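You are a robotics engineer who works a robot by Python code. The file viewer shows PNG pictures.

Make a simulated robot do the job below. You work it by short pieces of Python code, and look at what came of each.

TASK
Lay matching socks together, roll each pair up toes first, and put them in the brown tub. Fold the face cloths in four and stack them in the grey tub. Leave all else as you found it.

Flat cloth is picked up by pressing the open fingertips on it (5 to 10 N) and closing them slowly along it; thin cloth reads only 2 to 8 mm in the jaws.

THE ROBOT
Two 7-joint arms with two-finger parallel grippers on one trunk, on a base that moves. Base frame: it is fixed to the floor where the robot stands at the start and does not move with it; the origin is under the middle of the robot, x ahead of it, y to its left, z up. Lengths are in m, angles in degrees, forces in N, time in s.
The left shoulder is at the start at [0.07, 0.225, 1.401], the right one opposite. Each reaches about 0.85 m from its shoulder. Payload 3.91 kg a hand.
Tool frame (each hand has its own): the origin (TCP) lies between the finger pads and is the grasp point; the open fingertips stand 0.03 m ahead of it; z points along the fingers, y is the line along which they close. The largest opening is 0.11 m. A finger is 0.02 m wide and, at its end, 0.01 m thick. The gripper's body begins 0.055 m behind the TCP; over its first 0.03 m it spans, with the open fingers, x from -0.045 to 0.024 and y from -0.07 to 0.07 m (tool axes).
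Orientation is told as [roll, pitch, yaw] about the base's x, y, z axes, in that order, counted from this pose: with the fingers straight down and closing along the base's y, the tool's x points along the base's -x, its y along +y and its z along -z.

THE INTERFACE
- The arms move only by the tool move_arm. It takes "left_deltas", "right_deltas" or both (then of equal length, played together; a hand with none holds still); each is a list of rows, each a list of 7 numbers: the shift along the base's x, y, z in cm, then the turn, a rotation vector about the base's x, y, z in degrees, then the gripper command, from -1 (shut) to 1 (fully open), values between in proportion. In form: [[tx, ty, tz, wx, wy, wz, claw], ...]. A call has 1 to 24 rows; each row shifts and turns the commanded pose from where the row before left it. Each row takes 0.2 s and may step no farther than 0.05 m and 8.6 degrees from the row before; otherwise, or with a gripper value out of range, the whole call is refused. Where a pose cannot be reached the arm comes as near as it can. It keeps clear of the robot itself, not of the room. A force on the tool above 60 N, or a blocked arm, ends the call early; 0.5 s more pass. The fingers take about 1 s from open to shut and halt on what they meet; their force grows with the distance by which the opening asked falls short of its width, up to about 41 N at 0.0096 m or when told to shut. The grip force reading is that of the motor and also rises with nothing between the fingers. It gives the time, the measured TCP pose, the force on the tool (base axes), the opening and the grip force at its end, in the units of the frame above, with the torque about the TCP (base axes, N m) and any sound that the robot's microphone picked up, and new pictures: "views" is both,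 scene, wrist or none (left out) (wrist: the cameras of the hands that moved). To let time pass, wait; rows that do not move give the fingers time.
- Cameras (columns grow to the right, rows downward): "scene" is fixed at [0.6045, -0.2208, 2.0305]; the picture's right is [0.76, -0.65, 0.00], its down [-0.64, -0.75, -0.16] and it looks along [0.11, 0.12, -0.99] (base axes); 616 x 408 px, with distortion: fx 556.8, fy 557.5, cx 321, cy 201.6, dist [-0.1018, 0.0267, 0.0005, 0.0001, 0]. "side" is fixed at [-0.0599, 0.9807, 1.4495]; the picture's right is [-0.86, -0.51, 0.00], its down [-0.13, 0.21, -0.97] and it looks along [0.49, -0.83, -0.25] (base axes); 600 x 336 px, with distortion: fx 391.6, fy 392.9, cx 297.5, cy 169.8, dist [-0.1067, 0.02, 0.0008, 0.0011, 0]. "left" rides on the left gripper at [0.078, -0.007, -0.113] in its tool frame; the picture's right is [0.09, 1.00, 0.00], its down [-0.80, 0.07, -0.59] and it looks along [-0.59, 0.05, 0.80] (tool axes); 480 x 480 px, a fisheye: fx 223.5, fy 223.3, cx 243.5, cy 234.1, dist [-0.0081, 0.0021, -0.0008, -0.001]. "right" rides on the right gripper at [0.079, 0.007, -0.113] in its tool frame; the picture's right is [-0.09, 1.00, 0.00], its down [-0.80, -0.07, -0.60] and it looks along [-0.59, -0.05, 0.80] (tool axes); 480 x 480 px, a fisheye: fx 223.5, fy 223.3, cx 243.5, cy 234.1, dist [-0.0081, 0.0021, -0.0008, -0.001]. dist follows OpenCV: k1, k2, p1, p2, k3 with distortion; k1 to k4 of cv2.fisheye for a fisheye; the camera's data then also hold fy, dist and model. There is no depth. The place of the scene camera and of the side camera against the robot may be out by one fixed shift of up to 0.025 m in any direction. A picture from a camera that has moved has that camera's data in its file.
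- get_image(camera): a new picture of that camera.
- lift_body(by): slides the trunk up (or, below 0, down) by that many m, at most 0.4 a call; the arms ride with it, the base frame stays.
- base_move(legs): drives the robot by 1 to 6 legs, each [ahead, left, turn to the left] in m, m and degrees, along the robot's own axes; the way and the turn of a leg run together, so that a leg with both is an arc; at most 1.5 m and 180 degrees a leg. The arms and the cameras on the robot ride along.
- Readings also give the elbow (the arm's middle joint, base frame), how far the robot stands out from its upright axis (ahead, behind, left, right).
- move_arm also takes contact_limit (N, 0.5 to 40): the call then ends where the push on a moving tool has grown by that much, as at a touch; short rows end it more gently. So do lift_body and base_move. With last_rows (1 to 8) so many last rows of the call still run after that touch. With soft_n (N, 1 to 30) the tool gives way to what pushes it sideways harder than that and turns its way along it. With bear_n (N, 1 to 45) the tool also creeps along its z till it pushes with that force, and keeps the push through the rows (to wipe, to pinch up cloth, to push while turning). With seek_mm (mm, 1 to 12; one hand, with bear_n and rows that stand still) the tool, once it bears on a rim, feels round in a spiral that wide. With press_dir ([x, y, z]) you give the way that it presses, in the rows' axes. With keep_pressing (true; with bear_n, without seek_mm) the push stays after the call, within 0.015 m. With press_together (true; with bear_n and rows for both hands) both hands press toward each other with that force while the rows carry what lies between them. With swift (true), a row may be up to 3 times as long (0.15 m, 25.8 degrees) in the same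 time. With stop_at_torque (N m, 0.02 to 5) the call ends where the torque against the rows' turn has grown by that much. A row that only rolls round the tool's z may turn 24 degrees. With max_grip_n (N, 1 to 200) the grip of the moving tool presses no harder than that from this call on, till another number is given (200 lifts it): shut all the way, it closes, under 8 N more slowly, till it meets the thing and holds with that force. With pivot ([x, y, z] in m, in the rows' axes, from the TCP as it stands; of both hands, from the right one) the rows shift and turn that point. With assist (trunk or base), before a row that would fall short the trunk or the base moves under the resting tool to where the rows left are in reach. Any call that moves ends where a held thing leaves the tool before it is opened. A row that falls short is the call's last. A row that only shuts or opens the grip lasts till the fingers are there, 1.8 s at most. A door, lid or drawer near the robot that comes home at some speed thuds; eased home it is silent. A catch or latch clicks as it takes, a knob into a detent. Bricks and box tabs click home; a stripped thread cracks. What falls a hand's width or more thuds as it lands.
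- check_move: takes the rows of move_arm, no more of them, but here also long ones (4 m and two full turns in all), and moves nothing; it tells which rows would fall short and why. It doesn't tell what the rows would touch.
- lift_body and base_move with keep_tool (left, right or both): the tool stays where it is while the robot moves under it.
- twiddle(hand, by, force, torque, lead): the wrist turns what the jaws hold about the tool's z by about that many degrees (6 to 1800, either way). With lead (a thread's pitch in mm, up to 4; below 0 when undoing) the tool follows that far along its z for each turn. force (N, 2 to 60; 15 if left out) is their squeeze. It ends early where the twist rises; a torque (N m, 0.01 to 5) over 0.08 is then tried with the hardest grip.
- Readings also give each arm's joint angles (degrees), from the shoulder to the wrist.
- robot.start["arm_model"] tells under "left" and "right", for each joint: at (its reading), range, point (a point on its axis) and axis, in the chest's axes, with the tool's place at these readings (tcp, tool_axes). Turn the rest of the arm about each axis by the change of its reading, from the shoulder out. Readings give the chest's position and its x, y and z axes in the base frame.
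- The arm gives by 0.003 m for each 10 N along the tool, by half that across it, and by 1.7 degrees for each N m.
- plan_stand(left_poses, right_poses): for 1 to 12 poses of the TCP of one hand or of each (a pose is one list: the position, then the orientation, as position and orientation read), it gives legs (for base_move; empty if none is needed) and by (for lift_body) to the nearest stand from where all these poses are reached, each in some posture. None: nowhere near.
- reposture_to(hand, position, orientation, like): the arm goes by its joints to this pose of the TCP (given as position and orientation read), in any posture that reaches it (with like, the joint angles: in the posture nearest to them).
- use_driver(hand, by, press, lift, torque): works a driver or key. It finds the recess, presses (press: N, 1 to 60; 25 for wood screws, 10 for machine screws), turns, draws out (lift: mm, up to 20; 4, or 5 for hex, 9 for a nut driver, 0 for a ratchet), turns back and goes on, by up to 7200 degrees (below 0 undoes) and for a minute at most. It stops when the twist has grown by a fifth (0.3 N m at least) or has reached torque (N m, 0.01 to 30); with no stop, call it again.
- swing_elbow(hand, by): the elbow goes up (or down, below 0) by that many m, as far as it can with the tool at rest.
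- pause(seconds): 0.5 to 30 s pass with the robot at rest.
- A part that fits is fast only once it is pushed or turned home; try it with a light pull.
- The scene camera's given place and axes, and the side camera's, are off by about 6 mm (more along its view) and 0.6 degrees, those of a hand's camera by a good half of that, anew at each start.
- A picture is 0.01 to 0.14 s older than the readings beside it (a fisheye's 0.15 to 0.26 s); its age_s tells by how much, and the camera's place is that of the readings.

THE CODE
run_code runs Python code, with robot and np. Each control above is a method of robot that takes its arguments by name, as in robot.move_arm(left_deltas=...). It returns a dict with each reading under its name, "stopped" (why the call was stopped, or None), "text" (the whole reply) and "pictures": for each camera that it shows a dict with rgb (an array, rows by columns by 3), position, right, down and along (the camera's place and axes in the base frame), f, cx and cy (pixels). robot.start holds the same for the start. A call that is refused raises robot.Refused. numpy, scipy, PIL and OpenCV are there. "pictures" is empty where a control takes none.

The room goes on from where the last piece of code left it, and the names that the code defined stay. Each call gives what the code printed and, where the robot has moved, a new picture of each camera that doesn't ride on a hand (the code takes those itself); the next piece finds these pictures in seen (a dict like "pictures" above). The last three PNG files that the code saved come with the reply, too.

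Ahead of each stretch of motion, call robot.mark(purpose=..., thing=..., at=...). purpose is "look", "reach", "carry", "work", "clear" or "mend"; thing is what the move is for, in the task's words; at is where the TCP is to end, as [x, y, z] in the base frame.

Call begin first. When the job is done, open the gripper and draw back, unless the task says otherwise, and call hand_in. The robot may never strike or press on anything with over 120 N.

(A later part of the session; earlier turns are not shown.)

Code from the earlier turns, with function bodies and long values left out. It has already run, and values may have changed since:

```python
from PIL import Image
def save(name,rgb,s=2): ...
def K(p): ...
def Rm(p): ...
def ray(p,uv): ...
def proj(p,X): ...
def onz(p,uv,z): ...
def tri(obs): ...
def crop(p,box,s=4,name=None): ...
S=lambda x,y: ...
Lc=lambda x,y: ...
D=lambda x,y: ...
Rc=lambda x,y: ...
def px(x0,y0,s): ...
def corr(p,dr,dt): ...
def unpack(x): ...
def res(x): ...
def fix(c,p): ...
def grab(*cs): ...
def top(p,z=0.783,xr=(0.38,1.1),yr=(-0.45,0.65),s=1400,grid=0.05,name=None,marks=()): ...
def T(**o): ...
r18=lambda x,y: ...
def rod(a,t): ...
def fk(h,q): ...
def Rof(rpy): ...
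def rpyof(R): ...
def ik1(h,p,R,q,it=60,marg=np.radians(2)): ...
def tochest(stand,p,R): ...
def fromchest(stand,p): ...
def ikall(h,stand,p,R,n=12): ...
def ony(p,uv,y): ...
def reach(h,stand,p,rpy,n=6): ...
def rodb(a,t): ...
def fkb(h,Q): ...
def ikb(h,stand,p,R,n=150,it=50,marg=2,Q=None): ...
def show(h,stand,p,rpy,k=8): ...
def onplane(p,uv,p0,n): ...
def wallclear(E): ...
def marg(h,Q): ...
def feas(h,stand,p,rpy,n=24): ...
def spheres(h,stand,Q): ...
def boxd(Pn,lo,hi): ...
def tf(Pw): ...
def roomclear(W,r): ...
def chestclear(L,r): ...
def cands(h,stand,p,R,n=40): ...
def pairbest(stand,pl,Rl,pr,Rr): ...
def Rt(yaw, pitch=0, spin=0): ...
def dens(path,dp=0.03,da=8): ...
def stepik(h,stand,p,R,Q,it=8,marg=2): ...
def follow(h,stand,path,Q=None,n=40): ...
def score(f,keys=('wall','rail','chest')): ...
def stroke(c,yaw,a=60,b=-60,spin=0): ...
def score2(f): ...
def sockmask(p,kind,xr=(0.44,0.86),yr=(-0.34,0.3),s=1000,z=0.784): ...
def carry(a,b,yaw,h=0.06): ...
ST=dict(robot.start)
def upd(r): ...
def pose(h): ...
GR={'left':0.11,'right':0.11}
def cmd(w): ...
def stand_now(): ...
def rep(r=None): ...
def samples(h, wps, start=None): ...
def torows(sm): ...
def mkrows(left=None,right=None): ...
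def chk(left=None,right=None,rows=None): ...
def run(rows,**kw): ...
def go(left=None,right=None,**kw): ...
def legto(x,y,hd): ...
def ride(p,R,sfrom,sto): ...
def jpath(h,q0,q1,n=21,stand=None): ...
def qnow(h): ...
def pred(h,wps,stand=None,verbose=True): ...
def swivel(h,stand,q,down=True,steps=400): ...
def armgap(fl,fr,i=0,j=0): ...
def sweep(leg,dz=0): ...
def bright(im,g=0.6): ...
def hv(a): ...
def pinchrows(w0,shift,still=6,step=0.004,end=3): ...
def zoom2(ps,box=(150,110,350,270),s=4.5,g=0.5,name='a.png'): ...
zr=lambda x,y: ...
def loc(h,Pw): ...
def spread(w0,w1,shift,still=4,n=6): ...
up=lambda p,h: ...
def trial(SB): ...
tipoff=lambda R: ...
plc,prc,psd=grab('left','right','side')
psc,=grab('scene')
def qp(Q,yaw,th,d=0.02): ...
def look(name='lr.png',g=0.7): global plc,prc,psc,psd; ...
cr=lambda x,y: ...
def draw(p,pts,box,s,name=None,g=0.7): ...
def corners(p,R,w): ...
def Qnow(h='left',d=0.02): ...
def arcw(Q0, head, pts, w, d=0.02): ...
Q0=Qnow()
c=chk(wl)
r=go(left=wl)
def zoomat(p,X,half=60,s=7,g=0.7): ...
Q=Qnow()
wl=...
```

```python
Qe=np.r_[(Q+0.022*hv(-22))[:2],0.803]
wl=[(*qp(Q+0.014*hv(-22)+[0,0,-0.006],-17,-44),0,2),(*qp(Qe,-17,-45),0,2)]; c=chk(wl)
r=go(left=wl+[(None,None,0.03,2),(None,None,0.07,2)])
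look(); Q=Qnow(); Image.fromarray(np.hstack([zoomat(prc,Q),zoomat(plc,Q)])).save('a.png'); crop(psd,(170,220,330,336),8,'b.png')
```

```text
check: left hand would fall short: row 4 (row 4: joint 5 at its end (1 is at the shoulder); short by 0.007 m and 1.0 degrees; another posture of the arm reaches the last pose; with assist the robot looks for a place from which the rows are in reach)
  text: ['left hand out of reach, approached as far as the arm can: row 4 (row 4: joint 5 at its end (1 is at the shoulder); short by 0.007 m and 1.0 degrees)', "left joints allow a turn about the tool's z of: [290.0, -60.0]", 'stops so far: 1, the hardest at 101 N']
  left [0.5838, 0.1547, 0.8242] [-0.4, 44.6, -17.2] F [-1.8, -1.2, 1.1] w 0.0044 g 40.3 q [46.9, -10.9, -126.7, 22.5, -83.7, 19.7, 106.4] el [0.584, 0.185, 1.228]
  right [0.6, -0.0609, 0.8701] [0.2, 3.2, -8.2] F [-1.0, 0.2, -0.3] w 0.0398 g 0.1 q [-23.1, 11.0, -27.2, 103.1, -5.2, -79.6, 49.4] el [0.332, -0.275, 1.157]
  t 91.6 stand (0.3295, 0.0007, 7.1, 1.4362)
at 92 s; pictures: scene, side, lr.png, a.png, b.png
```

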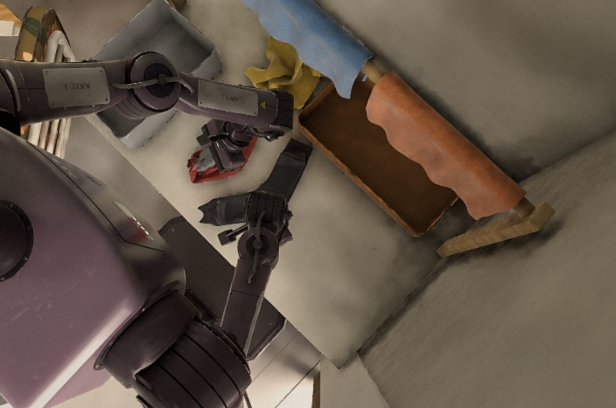

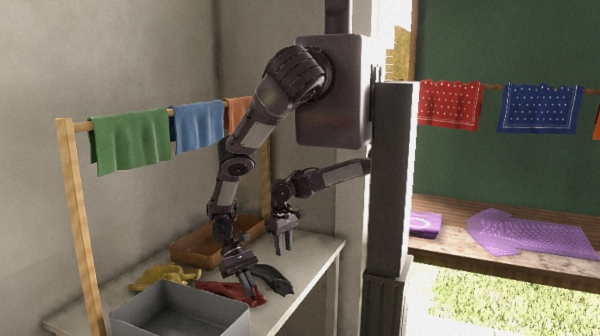

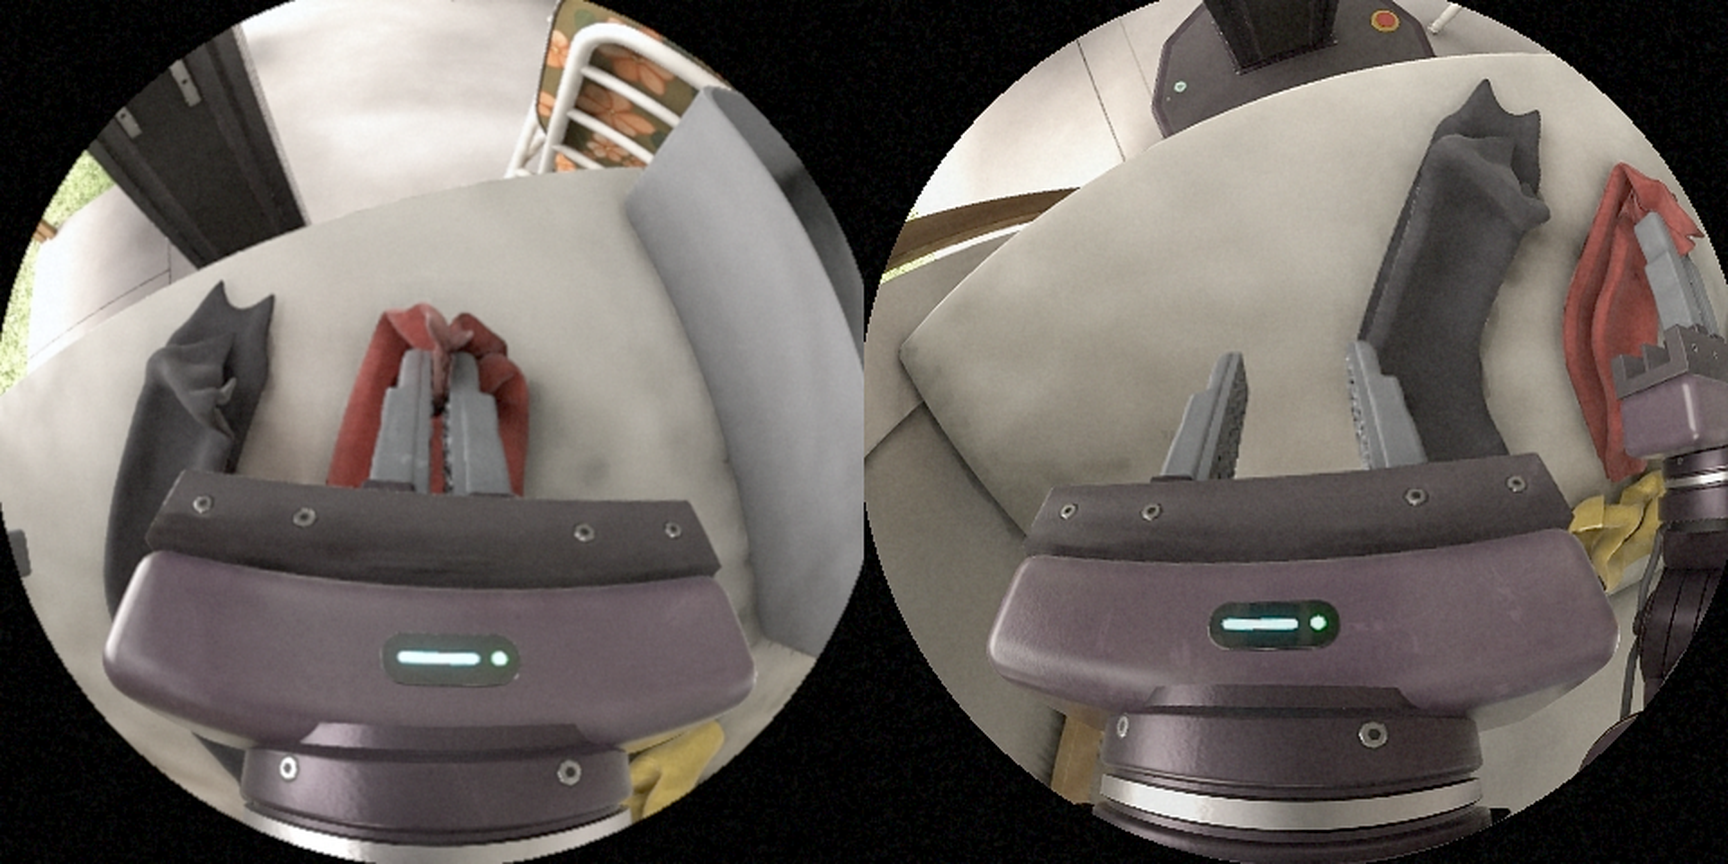

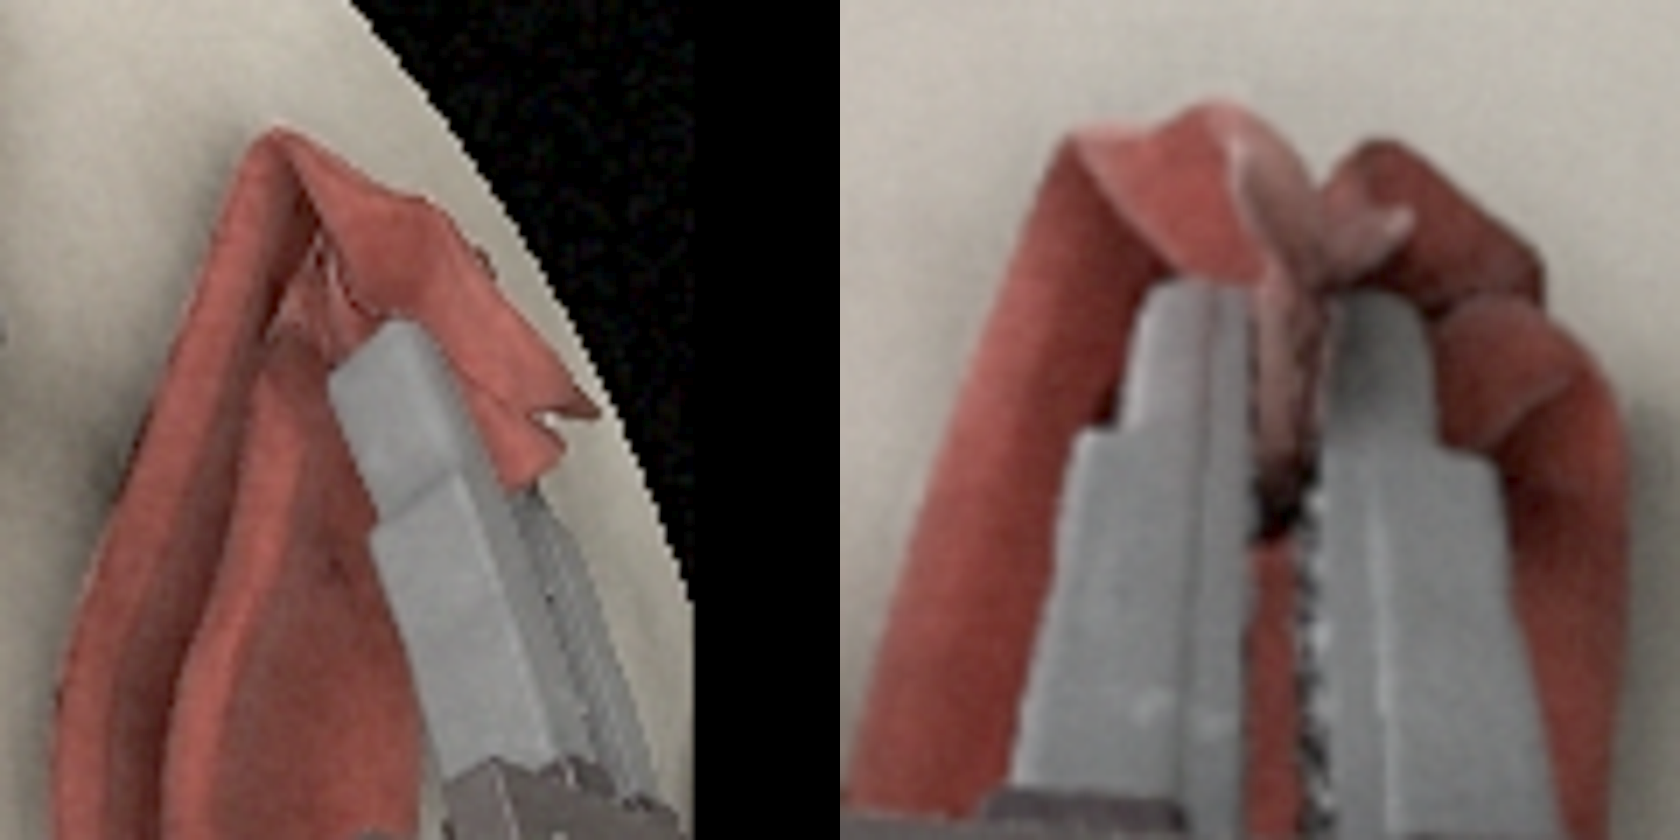

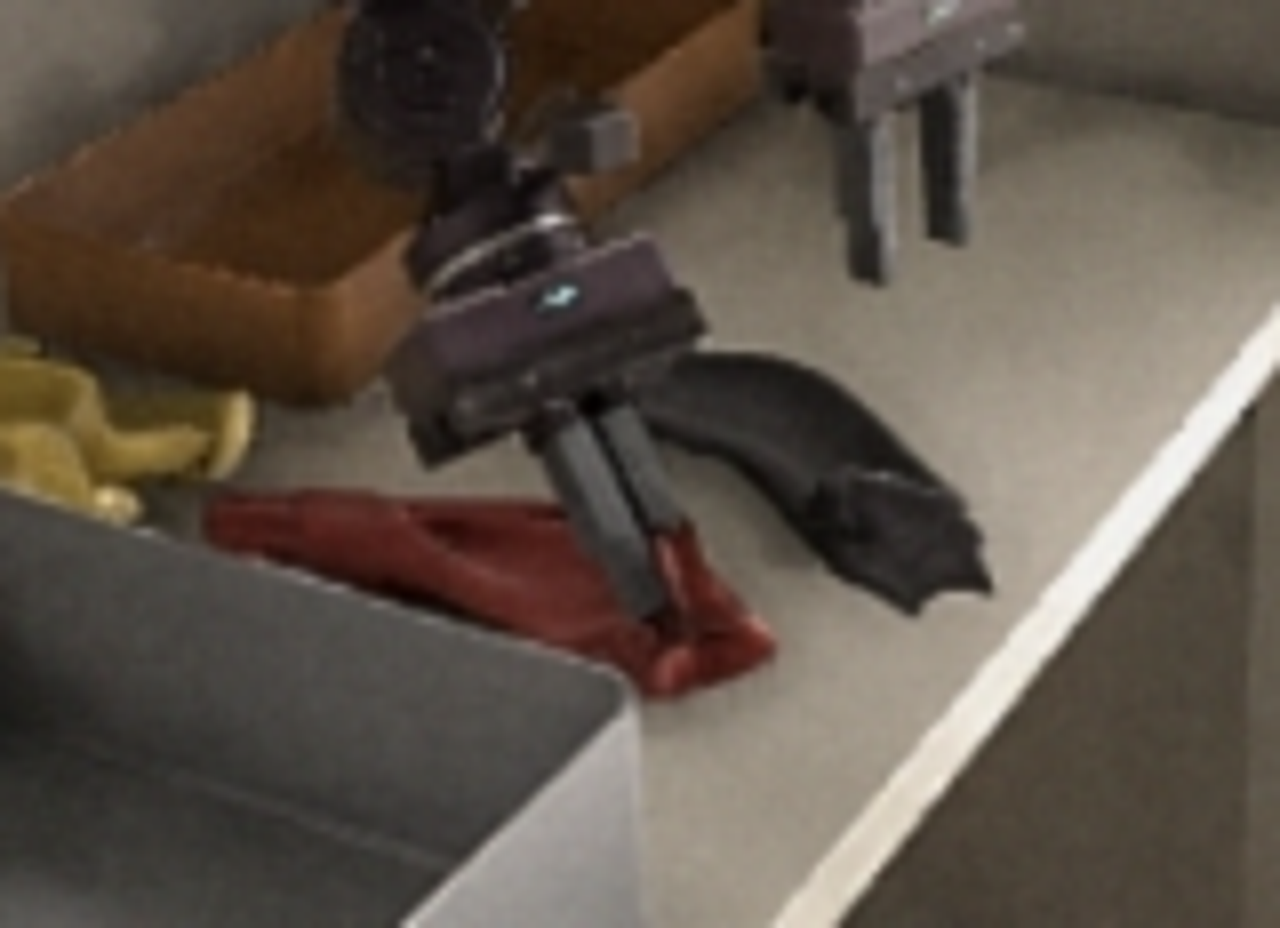

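```python
GR['left']=0.0
def run(rows,**kw):
    n=len(next(iter(rows.values())))
    for i in range(0,n,24):
        g0=dict(GR)
        r=upd(robot.move_arm(**{h+'_deltas':v[i:i+24] for h,v in rows.items()},**kw))
        if 'out of reach' in r['text'] and not r['stopped']: r['stopped']='out of reach'
        for h,v in rows.items():
            GR[h]=(v[min(i+24,n)-1][6]+1)*0.055
            if r['stopped']: GR[h]=0.0 if ST[h+'_grip_force']>5 else ST[h+'_width']
        if r['stopped']: break
    rep(r); return r
def thrange(s,Qp,yaw,fam='u'):
    best=0
    for te in range(-30,-76,-5):
        Q_,E=ikb('left',s,*qp(Qp,yaw,te),n=50,it=40,marg=1.5)
        if len(Q_):
            m=(Q_[:,2]<-1.4)&(Q_[:,4]<0)&(Q_[:,5]>-1.2)
            if m.any(): best=te; continue
        break
    return best
x0,y0,h0_,_=stand_now()
for s in [(x0,y0,h0_,z) for z in(1.40,1.34,1.28,1.22)]+[(x0+0.05,y0,h0_,z) for z in(1.42,1.34,1.28)]+[(x0,y0-0.06,h0_,1.32),(x0,y0+0.05,h0_,1.32)]:
    print(np.round(s,2),[thrange(s,Qp,yw) for Qp,yw in(([0.56,0.16,0.806],-17),([0.60,0.15,0.806],-5),([0.63,0.15,0.806],12),([0.66,0.16,0.806],22),([0.58,0.16,0.806],22))])
```

```text
[0.33 0.   7.1  1.4 ] [-50, -45, -45, -45, -55]
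[0.33 0.   7.1  1.34] [-55, -50, -50, -50, -60]
[0.33 0.   7.1  1.28] [-60, -55, -55, -55, -70]
[0.33 0.   7.1  1.22] [-60, -60, -60, -60, -70]
[0.38 0.   7.1  1.42] [-50, -50, -50, -50, -35]
[0.38 0.   7.1  1.34] [-60, -60, -60, -60, -70]
[0.38 0.   7.1  1.28] [-65, -60, -65, -65, -75]
[ 0.33 -0.06  7.1   1.32] [-55, -55, -50, -50, -60]
[0.33 0.05 7.1  1.32] [-55, -50, -55, -55, -65]
at 92 s; pictures: none, as the robot has not moved
```

```python
r=go(left=[(None,None,0.025,1),(None,None,0.078,1)])
look(); Q=Qnow(); Image.fromarray(np.hstack([zoomat(prc,Q),zoomat(plc,Q)])).save('a.png'); crop(psd,(170,220,330,336),8,'b.png')
```

```text
text: ["left joints allow a turn about the tool's z of: [290.0, -60.0]", 'stops so far: 1, the hardest at 101 N']
  left [0.5831, 0.1547, 0.8233] [-0.5, 44.9, -17.2] F [-1.5, -1.5, 1.3] w 0.0775 g 0.0 q [46.1, -12.3, -128.7, 19.8, -83.9, 21.7, 105.3] el [0.58, 0.178, 1.226]
  right [0.5998, -0.0611, 0.8701] [0.2, 3.2, -8.2] F [-1.0, 0.4, -0.2] w 0.0398 g 0.1 q [-23.1, 11.0, -27.2, 103.1, -5.2, -79.6, 49.4] el [0.332, -0.275, 1.157]
  t 97.8 stand (0.3295, 0.0007, 7.1, 1.4362)
at 98 s; pictures: scene, side, lr.png, a.png, b.png
```

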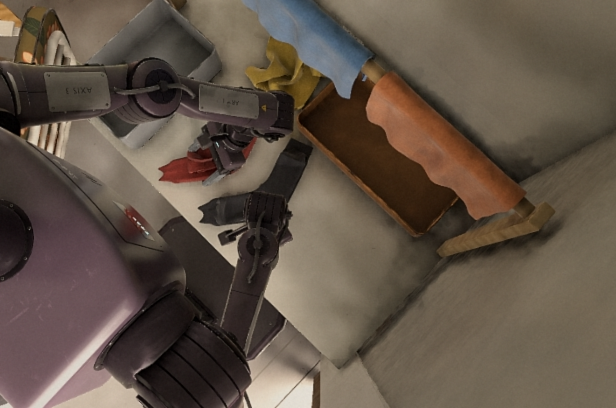

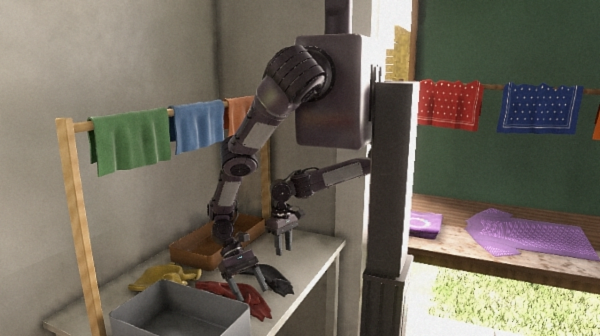

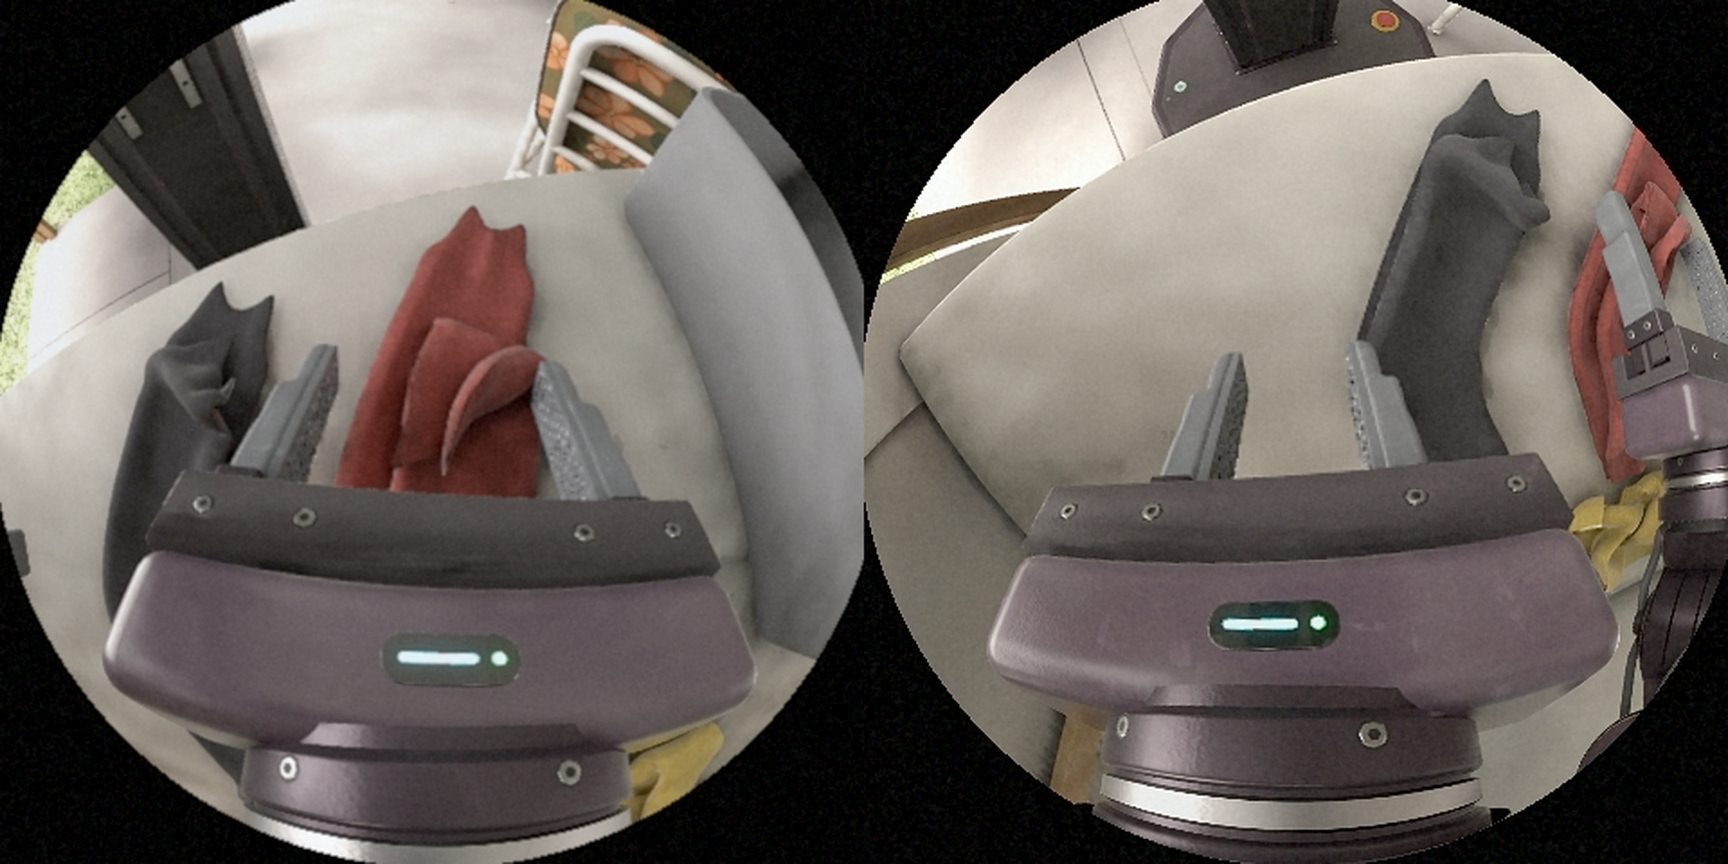

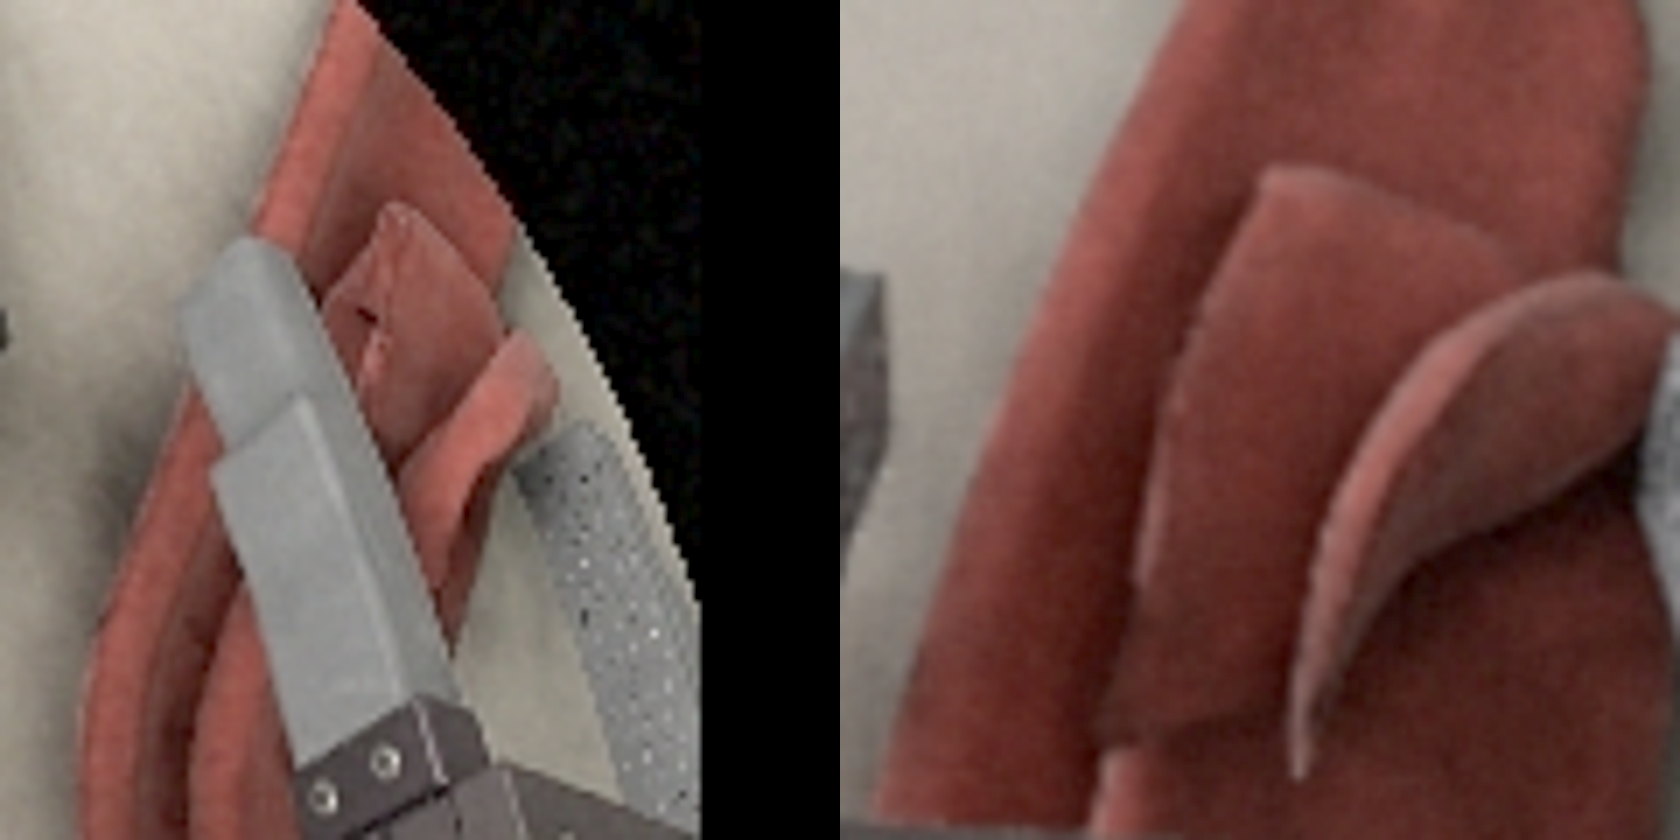

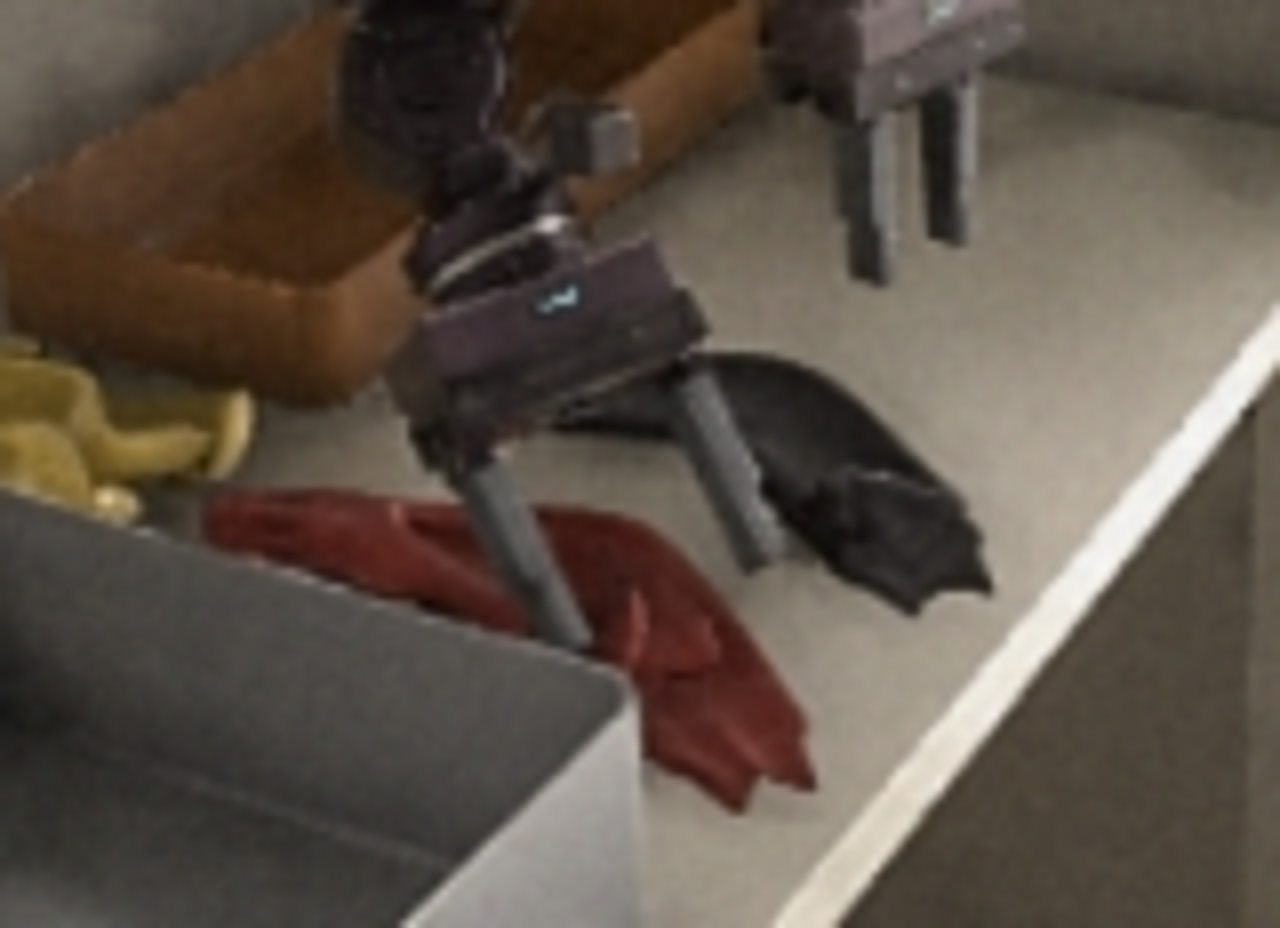

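```python
kw=dict(z=0.787,xr=(0.44,0.66),yr=(0.08,0.26),s=3600,grid=0.02)
Image.fromarray(bright(np.hstack([top(plc,**kw),top(psc,**kw)]),0.7)).save('a.png')
s1=stand_now()[:3]+(1.35,)
for h in('left','right'):
    q=qnow(h)
    for z in np.linspace(stand_now()[3],1.35,8): q,e=stepik(h,stand_now()[:3]+(z,),*pose(h),q)
    W,r_,L=spheres(h,s1,q); print(h,e,np.degrees(q).round(),W[0,2],{k:float(round(v[0],3)) for k,v in roomclear(W,r_).items()})
robot.mark(purpose='mend',thing='red pair: lower toe sprang back, fold it again',at=[0.48,0.2,0.805])
r=upd(robot.lift_body(by=-0.085,keep_tool='both')); rep(r)
```

```text
left [0.] [[  65.    3. -125.   63.  -82.   22.  127.]] [0.6363 0.2668 1.2128] {'wall': 0.398, 'rail': 0.065, 'postL': 0.215, 'back': 0.274, 'grey': 0.097, 'brown': 0.092}
right [0.] [[-27.  10. -25. 119.  -6. -93.  48.]] [ 0.3172 -0.2721  1.0769] {'wall': 0.108, 'rail': 0.187, 'postL': 0.516, 'back': 0.416, 'grey': 0.297, 'brown': 0.171}
  text: ['stops so far: 1, the hardest at 101 N']
  left [0.5832, 0.1544, 0.8249] [-0.4, 44.6, -17.1] F [-2.0, -2.3, 0.3] w 0.0775 g 0.2 q [63.8, 5.2, -121.5, 64.6, -83.8, 18.0, 126.8] el [0.633, 0.274, 1.209]
  right [0.6003, -0.0602, 0.8701] [0.2, 3.2, -8.2] F [0.2, 0.1, 0.4] w 0.0398 g 0.1 q [-26.2, 10.8, -26.2, 118.6, -5.8, -92.6, 49.0] el [0.318, -0.276, 1.077]
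  t 100.0 stand (0.3295, 0.0007, 7.1, 1.351)
at 100 s; pictures: scene, side, a.png
```

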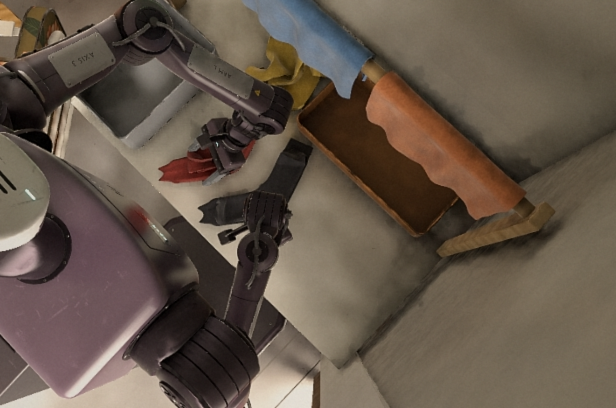

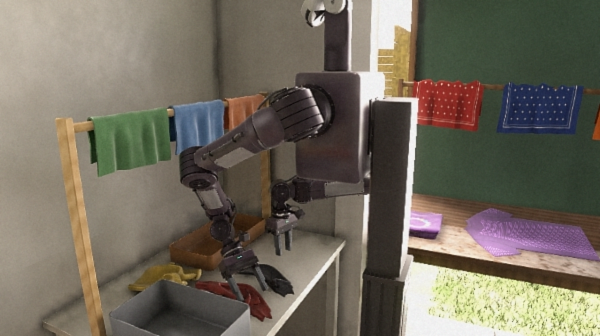

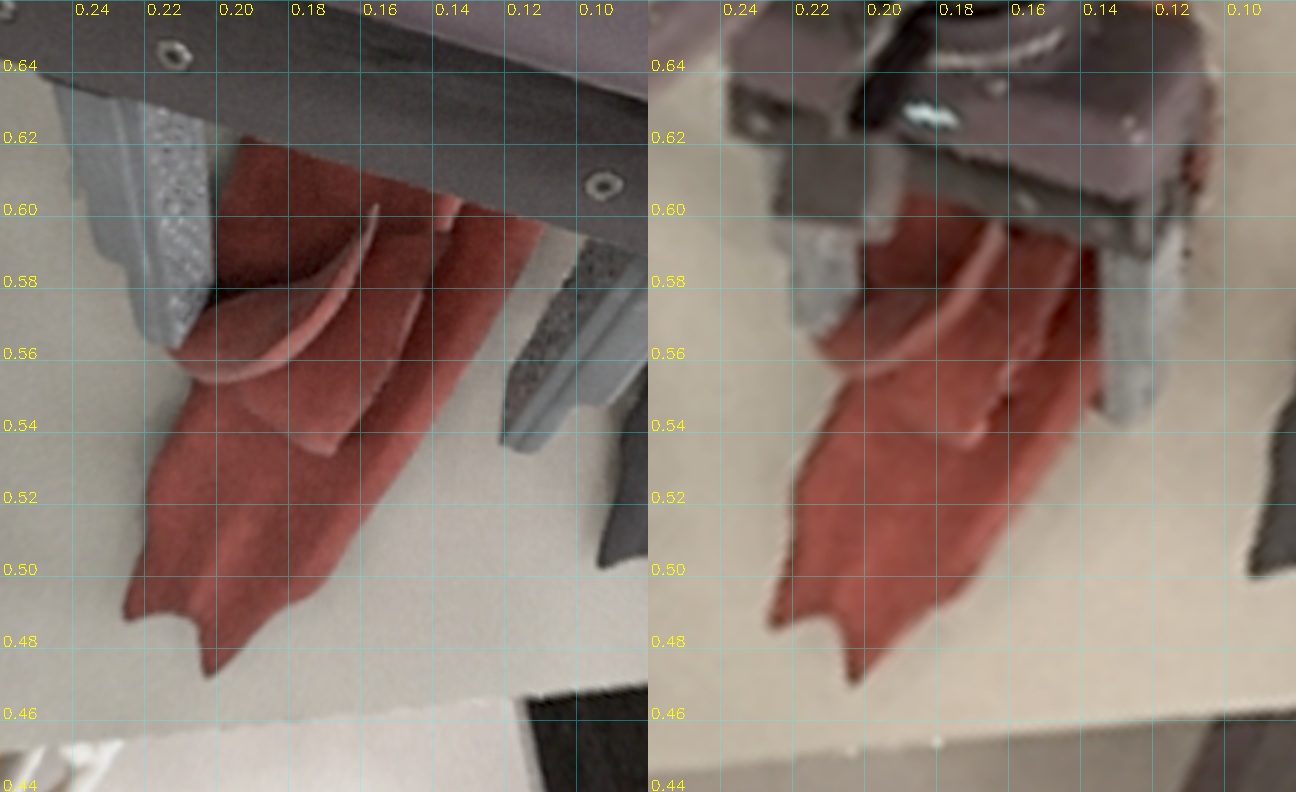

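```python
d2=hv(-33); h0=np.array([0.480,0.2135,0]); Q1=h0+0.024*d2+[0,0,0.799]; print(Q1)
Q=Qnow()
wl=[(*qp(Q+[-0.005,0,0.035],-17,-35),0.06,2),(*qp(Q1+[0.02,-0.012,0.05],-15,25),0.04,8),(*qp(up(Q1,0.022),-15,60),0.034,5),(*qp(Q1,-15,60),0.034,2)]
fl=pred('left',wl); c=chk(wl)
pq,Rq=qp(np.r_[Q1[:2],0.796],-15,60); print(corners(pq,Rq,0.034)[:4])
def bodycorners(p,R): return np.array([p+R@np.array([x,y,z]) for x in(-0.045,0.024) for y in(-0.07,0.07) for z in(-0.055,-0.085,-0.11)])
def greygap(p,R): return boxd(tf(bodycorners(p,R)),[0.497,0.243,0],[0.795,0.445,0.882]).min()
print([round(float(greygap(s[0],s[1])),3) for s in samples('left',wl)])
```

```text
[0.5001 0.2004 0.799 ]
pred left err 0.0000 [  10.   47. -125.   92.   81.  -11.   45.] el [0.37 0.44 1.14] {'wall': 0.398, 'rail': 0.055, 'postL': 0.13, 'back': 0.274, 'grey': 0.005, 'brown': 0.094, 'chest': 0.087}
check: every row is in reach
[[0.5081 0.2159 0.7823]
 [0.5107 0.2256 0.7823]
 [0.4993 0.1831 0.7823]
 [0.4967 0.1734 0.7823]]
[0.096, 0.096, 0.099, 0.092, 0.085, 0.078, 0.07, 0.063, 0.054, 0.046, 0.037, 0.025, 0.018, 0.017, 0.02, 0.023, 0.018, 0.017]
at 100 s; pictures: scene, side
```

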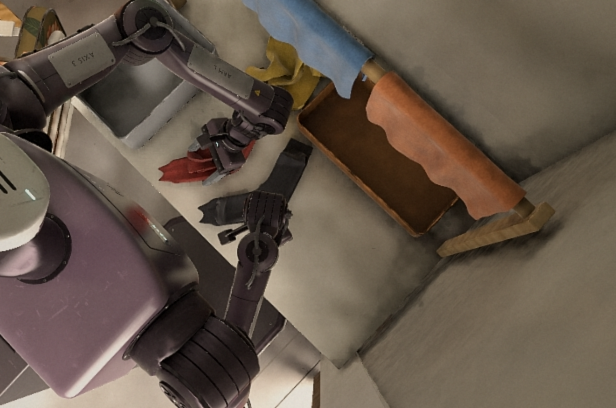

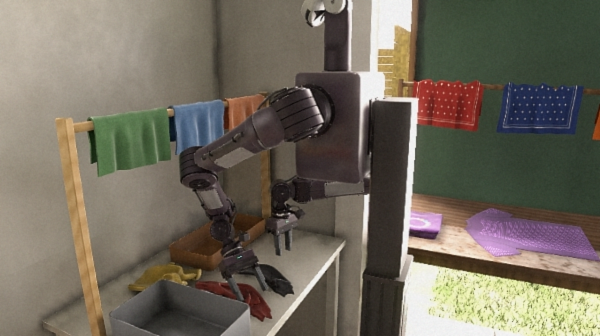

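```python
r=go(left=wl); assert not r['stopped']
r=run({'left':pinchrows(0.034,[0,0,0],still=3,step=0.0085,end=1)},bear_n=6,press_dir=[0,0,-1])
look(); Q=Qnow(); Image.fromarray(np.hstack([zoomat(psc,Q,40,10.5),zoomat(plc,Q)])).save('a.png')
print(corners(*pose('left'),ST['left_width'])[[0,2]])
```

```text
text: ["left joints allow a turn about the tool's z of: [210.0, -130.0]", 'stops so far: 1, the hardest at 101 N']
  left [0.4834, 0.2053, 0.8078] [-0.1, -60.0, -14.9] F [0.0, -0.4, 3.4] w 0.0337 g 0.0 q [8.7, 47.2, -123.5, 91.8, 80.7, -10.7, 45.3] el [0.368, 0.442, 1.136]
  right [0.5998, -0.0599, 0.8704] [0.1, 3.2, -8.2] F [-0.5, 0.0, 0.2] w 0.0398 g 0.1 q [-26.1, 10.6, -26.0, 118.4, -5.8, -92.7, 48.7] el [0.318, -0.274, 1.077]
  t 104.6 stand (0.3295, 0.0007, 7.1, 1.3509)
  text: ["left joints allow a turn about the tool's z of: [220.0, -130.0]", 'stops so far: 1, the hardest at 101 N']
  left [0.4835, 0.2039, 0.8057] [-0.5, -59.9, -14.5] F [0.7, -0.7, 5.7] w 0.0034 g 26.6 q [8.5, 46.9, -123.1, 91.2, 80.5, -10.7, 45.7] el [0.368, 0.441, 1.135]
  right [0.5998, -0.06, 0.8704] [0.1, 3.2, -8.2] F [-0.5, 0.1, 0.2] w 0.0398 g 0.2 q [-26.1, 10.6, -26.0, 118.4, -5.8, -92.7, 48.7] el [0.318, -0.274, 1.077]
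  t 108.5 stand (0.3295, 0.0007, 7.1, 1.3509)
[[0.5041 0.2    0.782 ]
 [0.5033 0.1968 0.782 ]]
at 109 s; pictures: scene, side, lr.png, a.png
```

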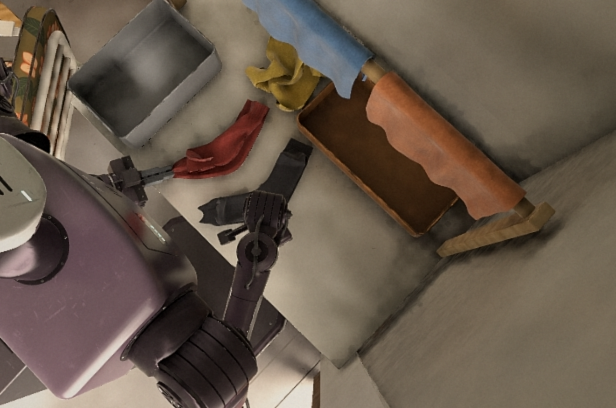

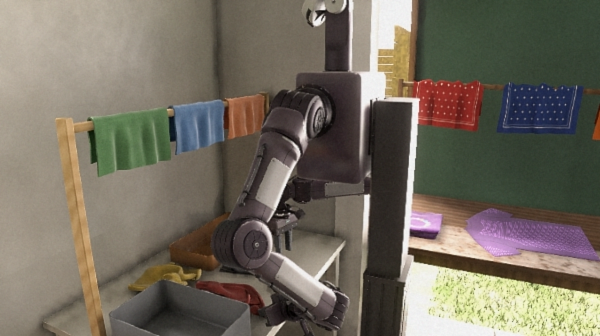

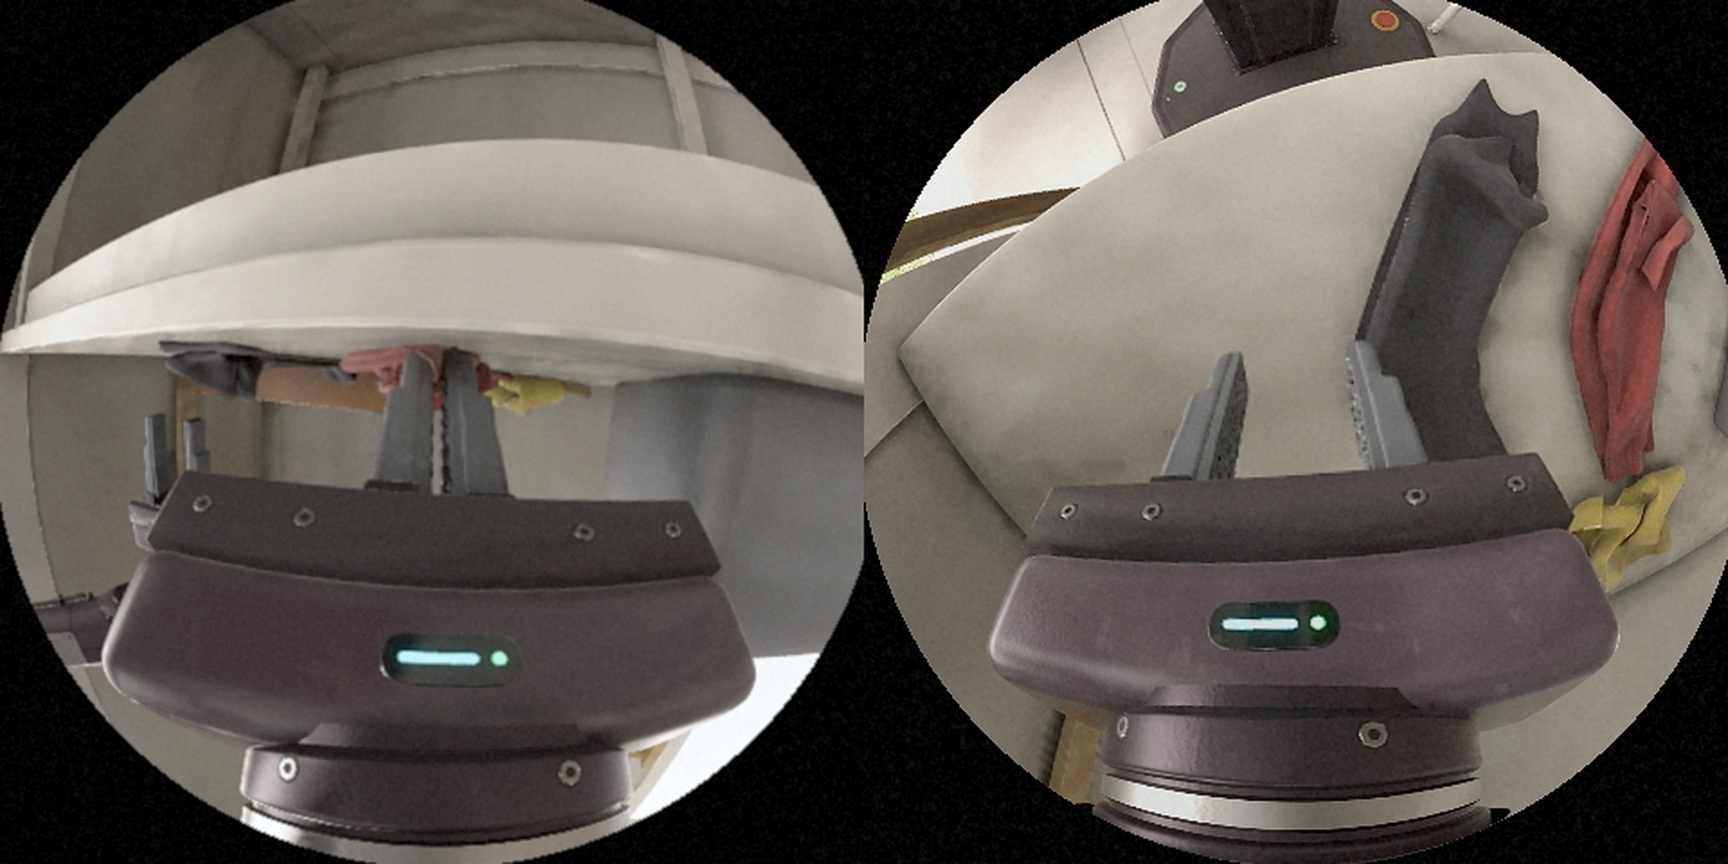

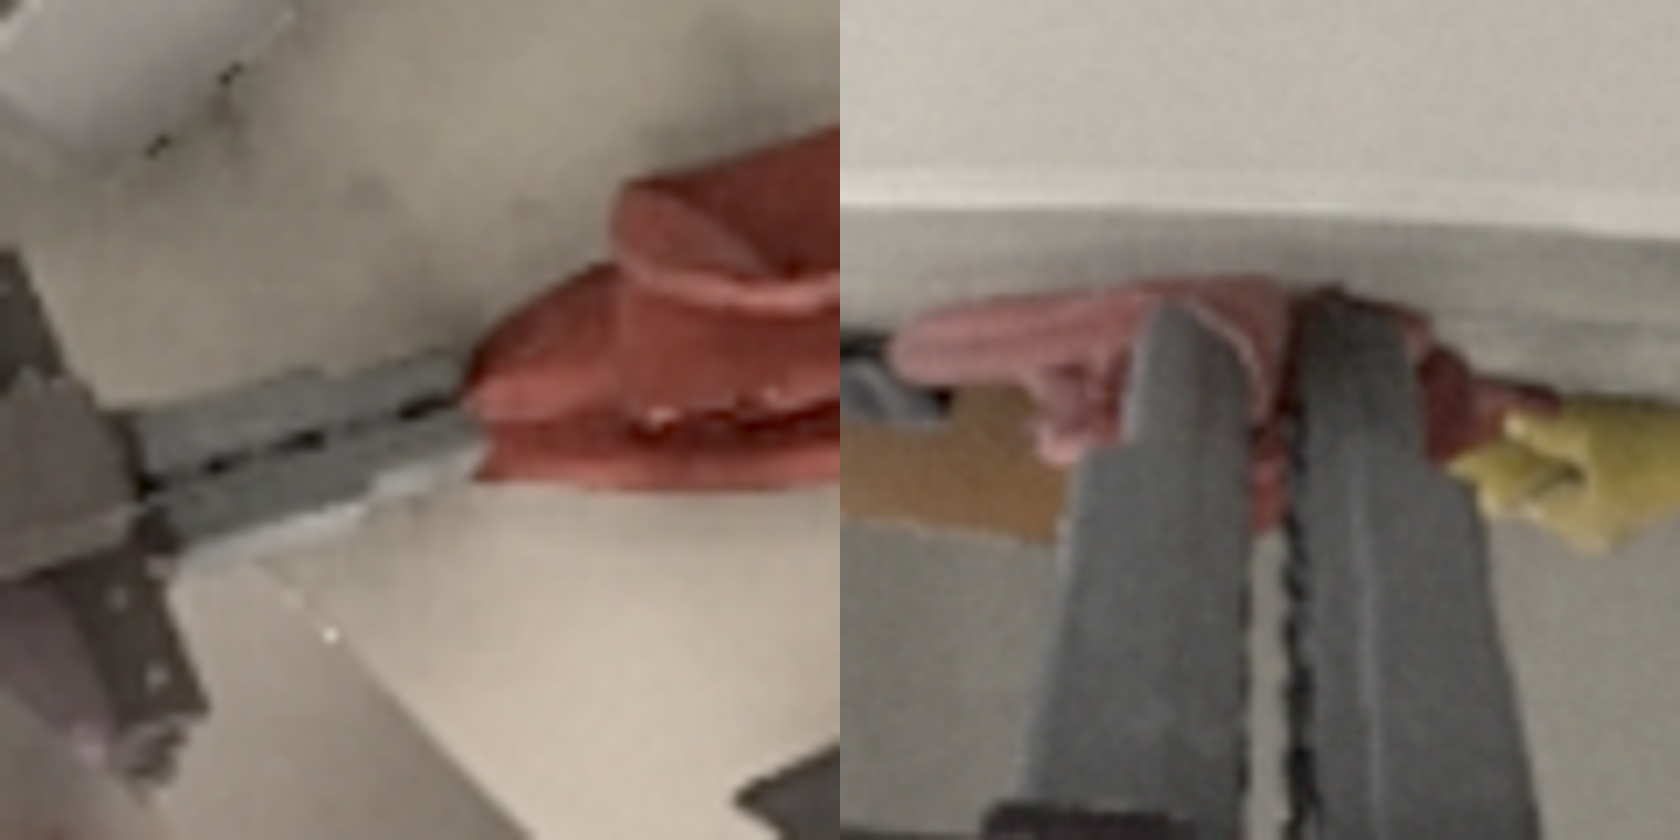

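```python
Q0=Qnow()
for ye,te in((-22,-55),(-18,-55),(-18,-52)):
    wl=arcw(Q0,-29,[(0.003,0.016,-15,48,2),(0.02,0.04,-17,18,4),(0.048,0.046,-19,-14,4),(0.074,0.033,ye,-44,4),(0.088,0.016,ye,te,3)],0)
    c=chk(wl)
    if 'every row' in c['text']: break
fl=pred('left',wl); print([round(float(greygap(s[0],s[1])),3) for s in samples('left',wl)]); assert 'every row' in c['text']
robot.mark(purpose='work',thing='roll up the red pair, toes first',at=[float(v) for v in wl[-1][0]])
r=go(left=wl)
def look2(Q,ps=None):
    look(); Image.fromarray(np.hstack([zoomat(prc,Q),zoomat(plc,Q)])).save('a.png'); Image.fromarray(np.hstack([zoomat(psd,Q,42,10),zoomat(psc,Q,42,10)])).save('b.png')
look2(Qnow())
```

```text
check: left hand would fall short: row 17 (row 17: joint 3, 5 at its end (1 is at the shoulder); short by 0.003 m and 1.0 degrees; the last pose is in reach with the trunk moved by -0.05 m; with assist the robot looks for a place from which the rows are in reach)
check: every row is in reach
pred left err 0.0065 [  65.  -12. -145.   48.  -82.   46.  119.] el [0.63 0.19 1.21] {'wall': 0.366, 'rail': 0.057, 'postL': 0.152, 'back': 0.272, 'grey': 0.002, 'brown': 0.062, 'chest': 0.066}
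[0.018, 0.022, 0.02, 0.016, 0.018, 0.023, 0.033, 0.043, 0.053, 0.063, 0.072, 0.077, 0.082, 0.088, 0.093, 0.097, 0.101, 0.105]
  text: ["left joints allow a turn about the tool's z of: [0.0, 0.0]", 'stops so far: 1, the hardest at 101 N']
  left [0.5917, 0.152, 0.8228] [-0.5, 54.5, -18.4] F [0.0, -1.0, 0.8] w 0.0034 g 26.2 q [63.6, -12.8, -146.5, 45.1, -83.4, 47.5, 116.5] el [0.632, 0.186, 1.208]
  right [0.6, -0.061, 0.8702] [0.2, 3.2, -8.2] F [0.0, 0.1, -0.1] w 0.0398 g 0.1 q [-26.3, 10.8, -26.1, 118.6, -5.8, -92.5, 48.9] el [0.318, -0.276, 1.078]
  t 112.7 stand (0.3295, 0.0007, 7.1, 1.3514)
at 113 s; pictures: scene, side, lr.png, a.png, b.png
```

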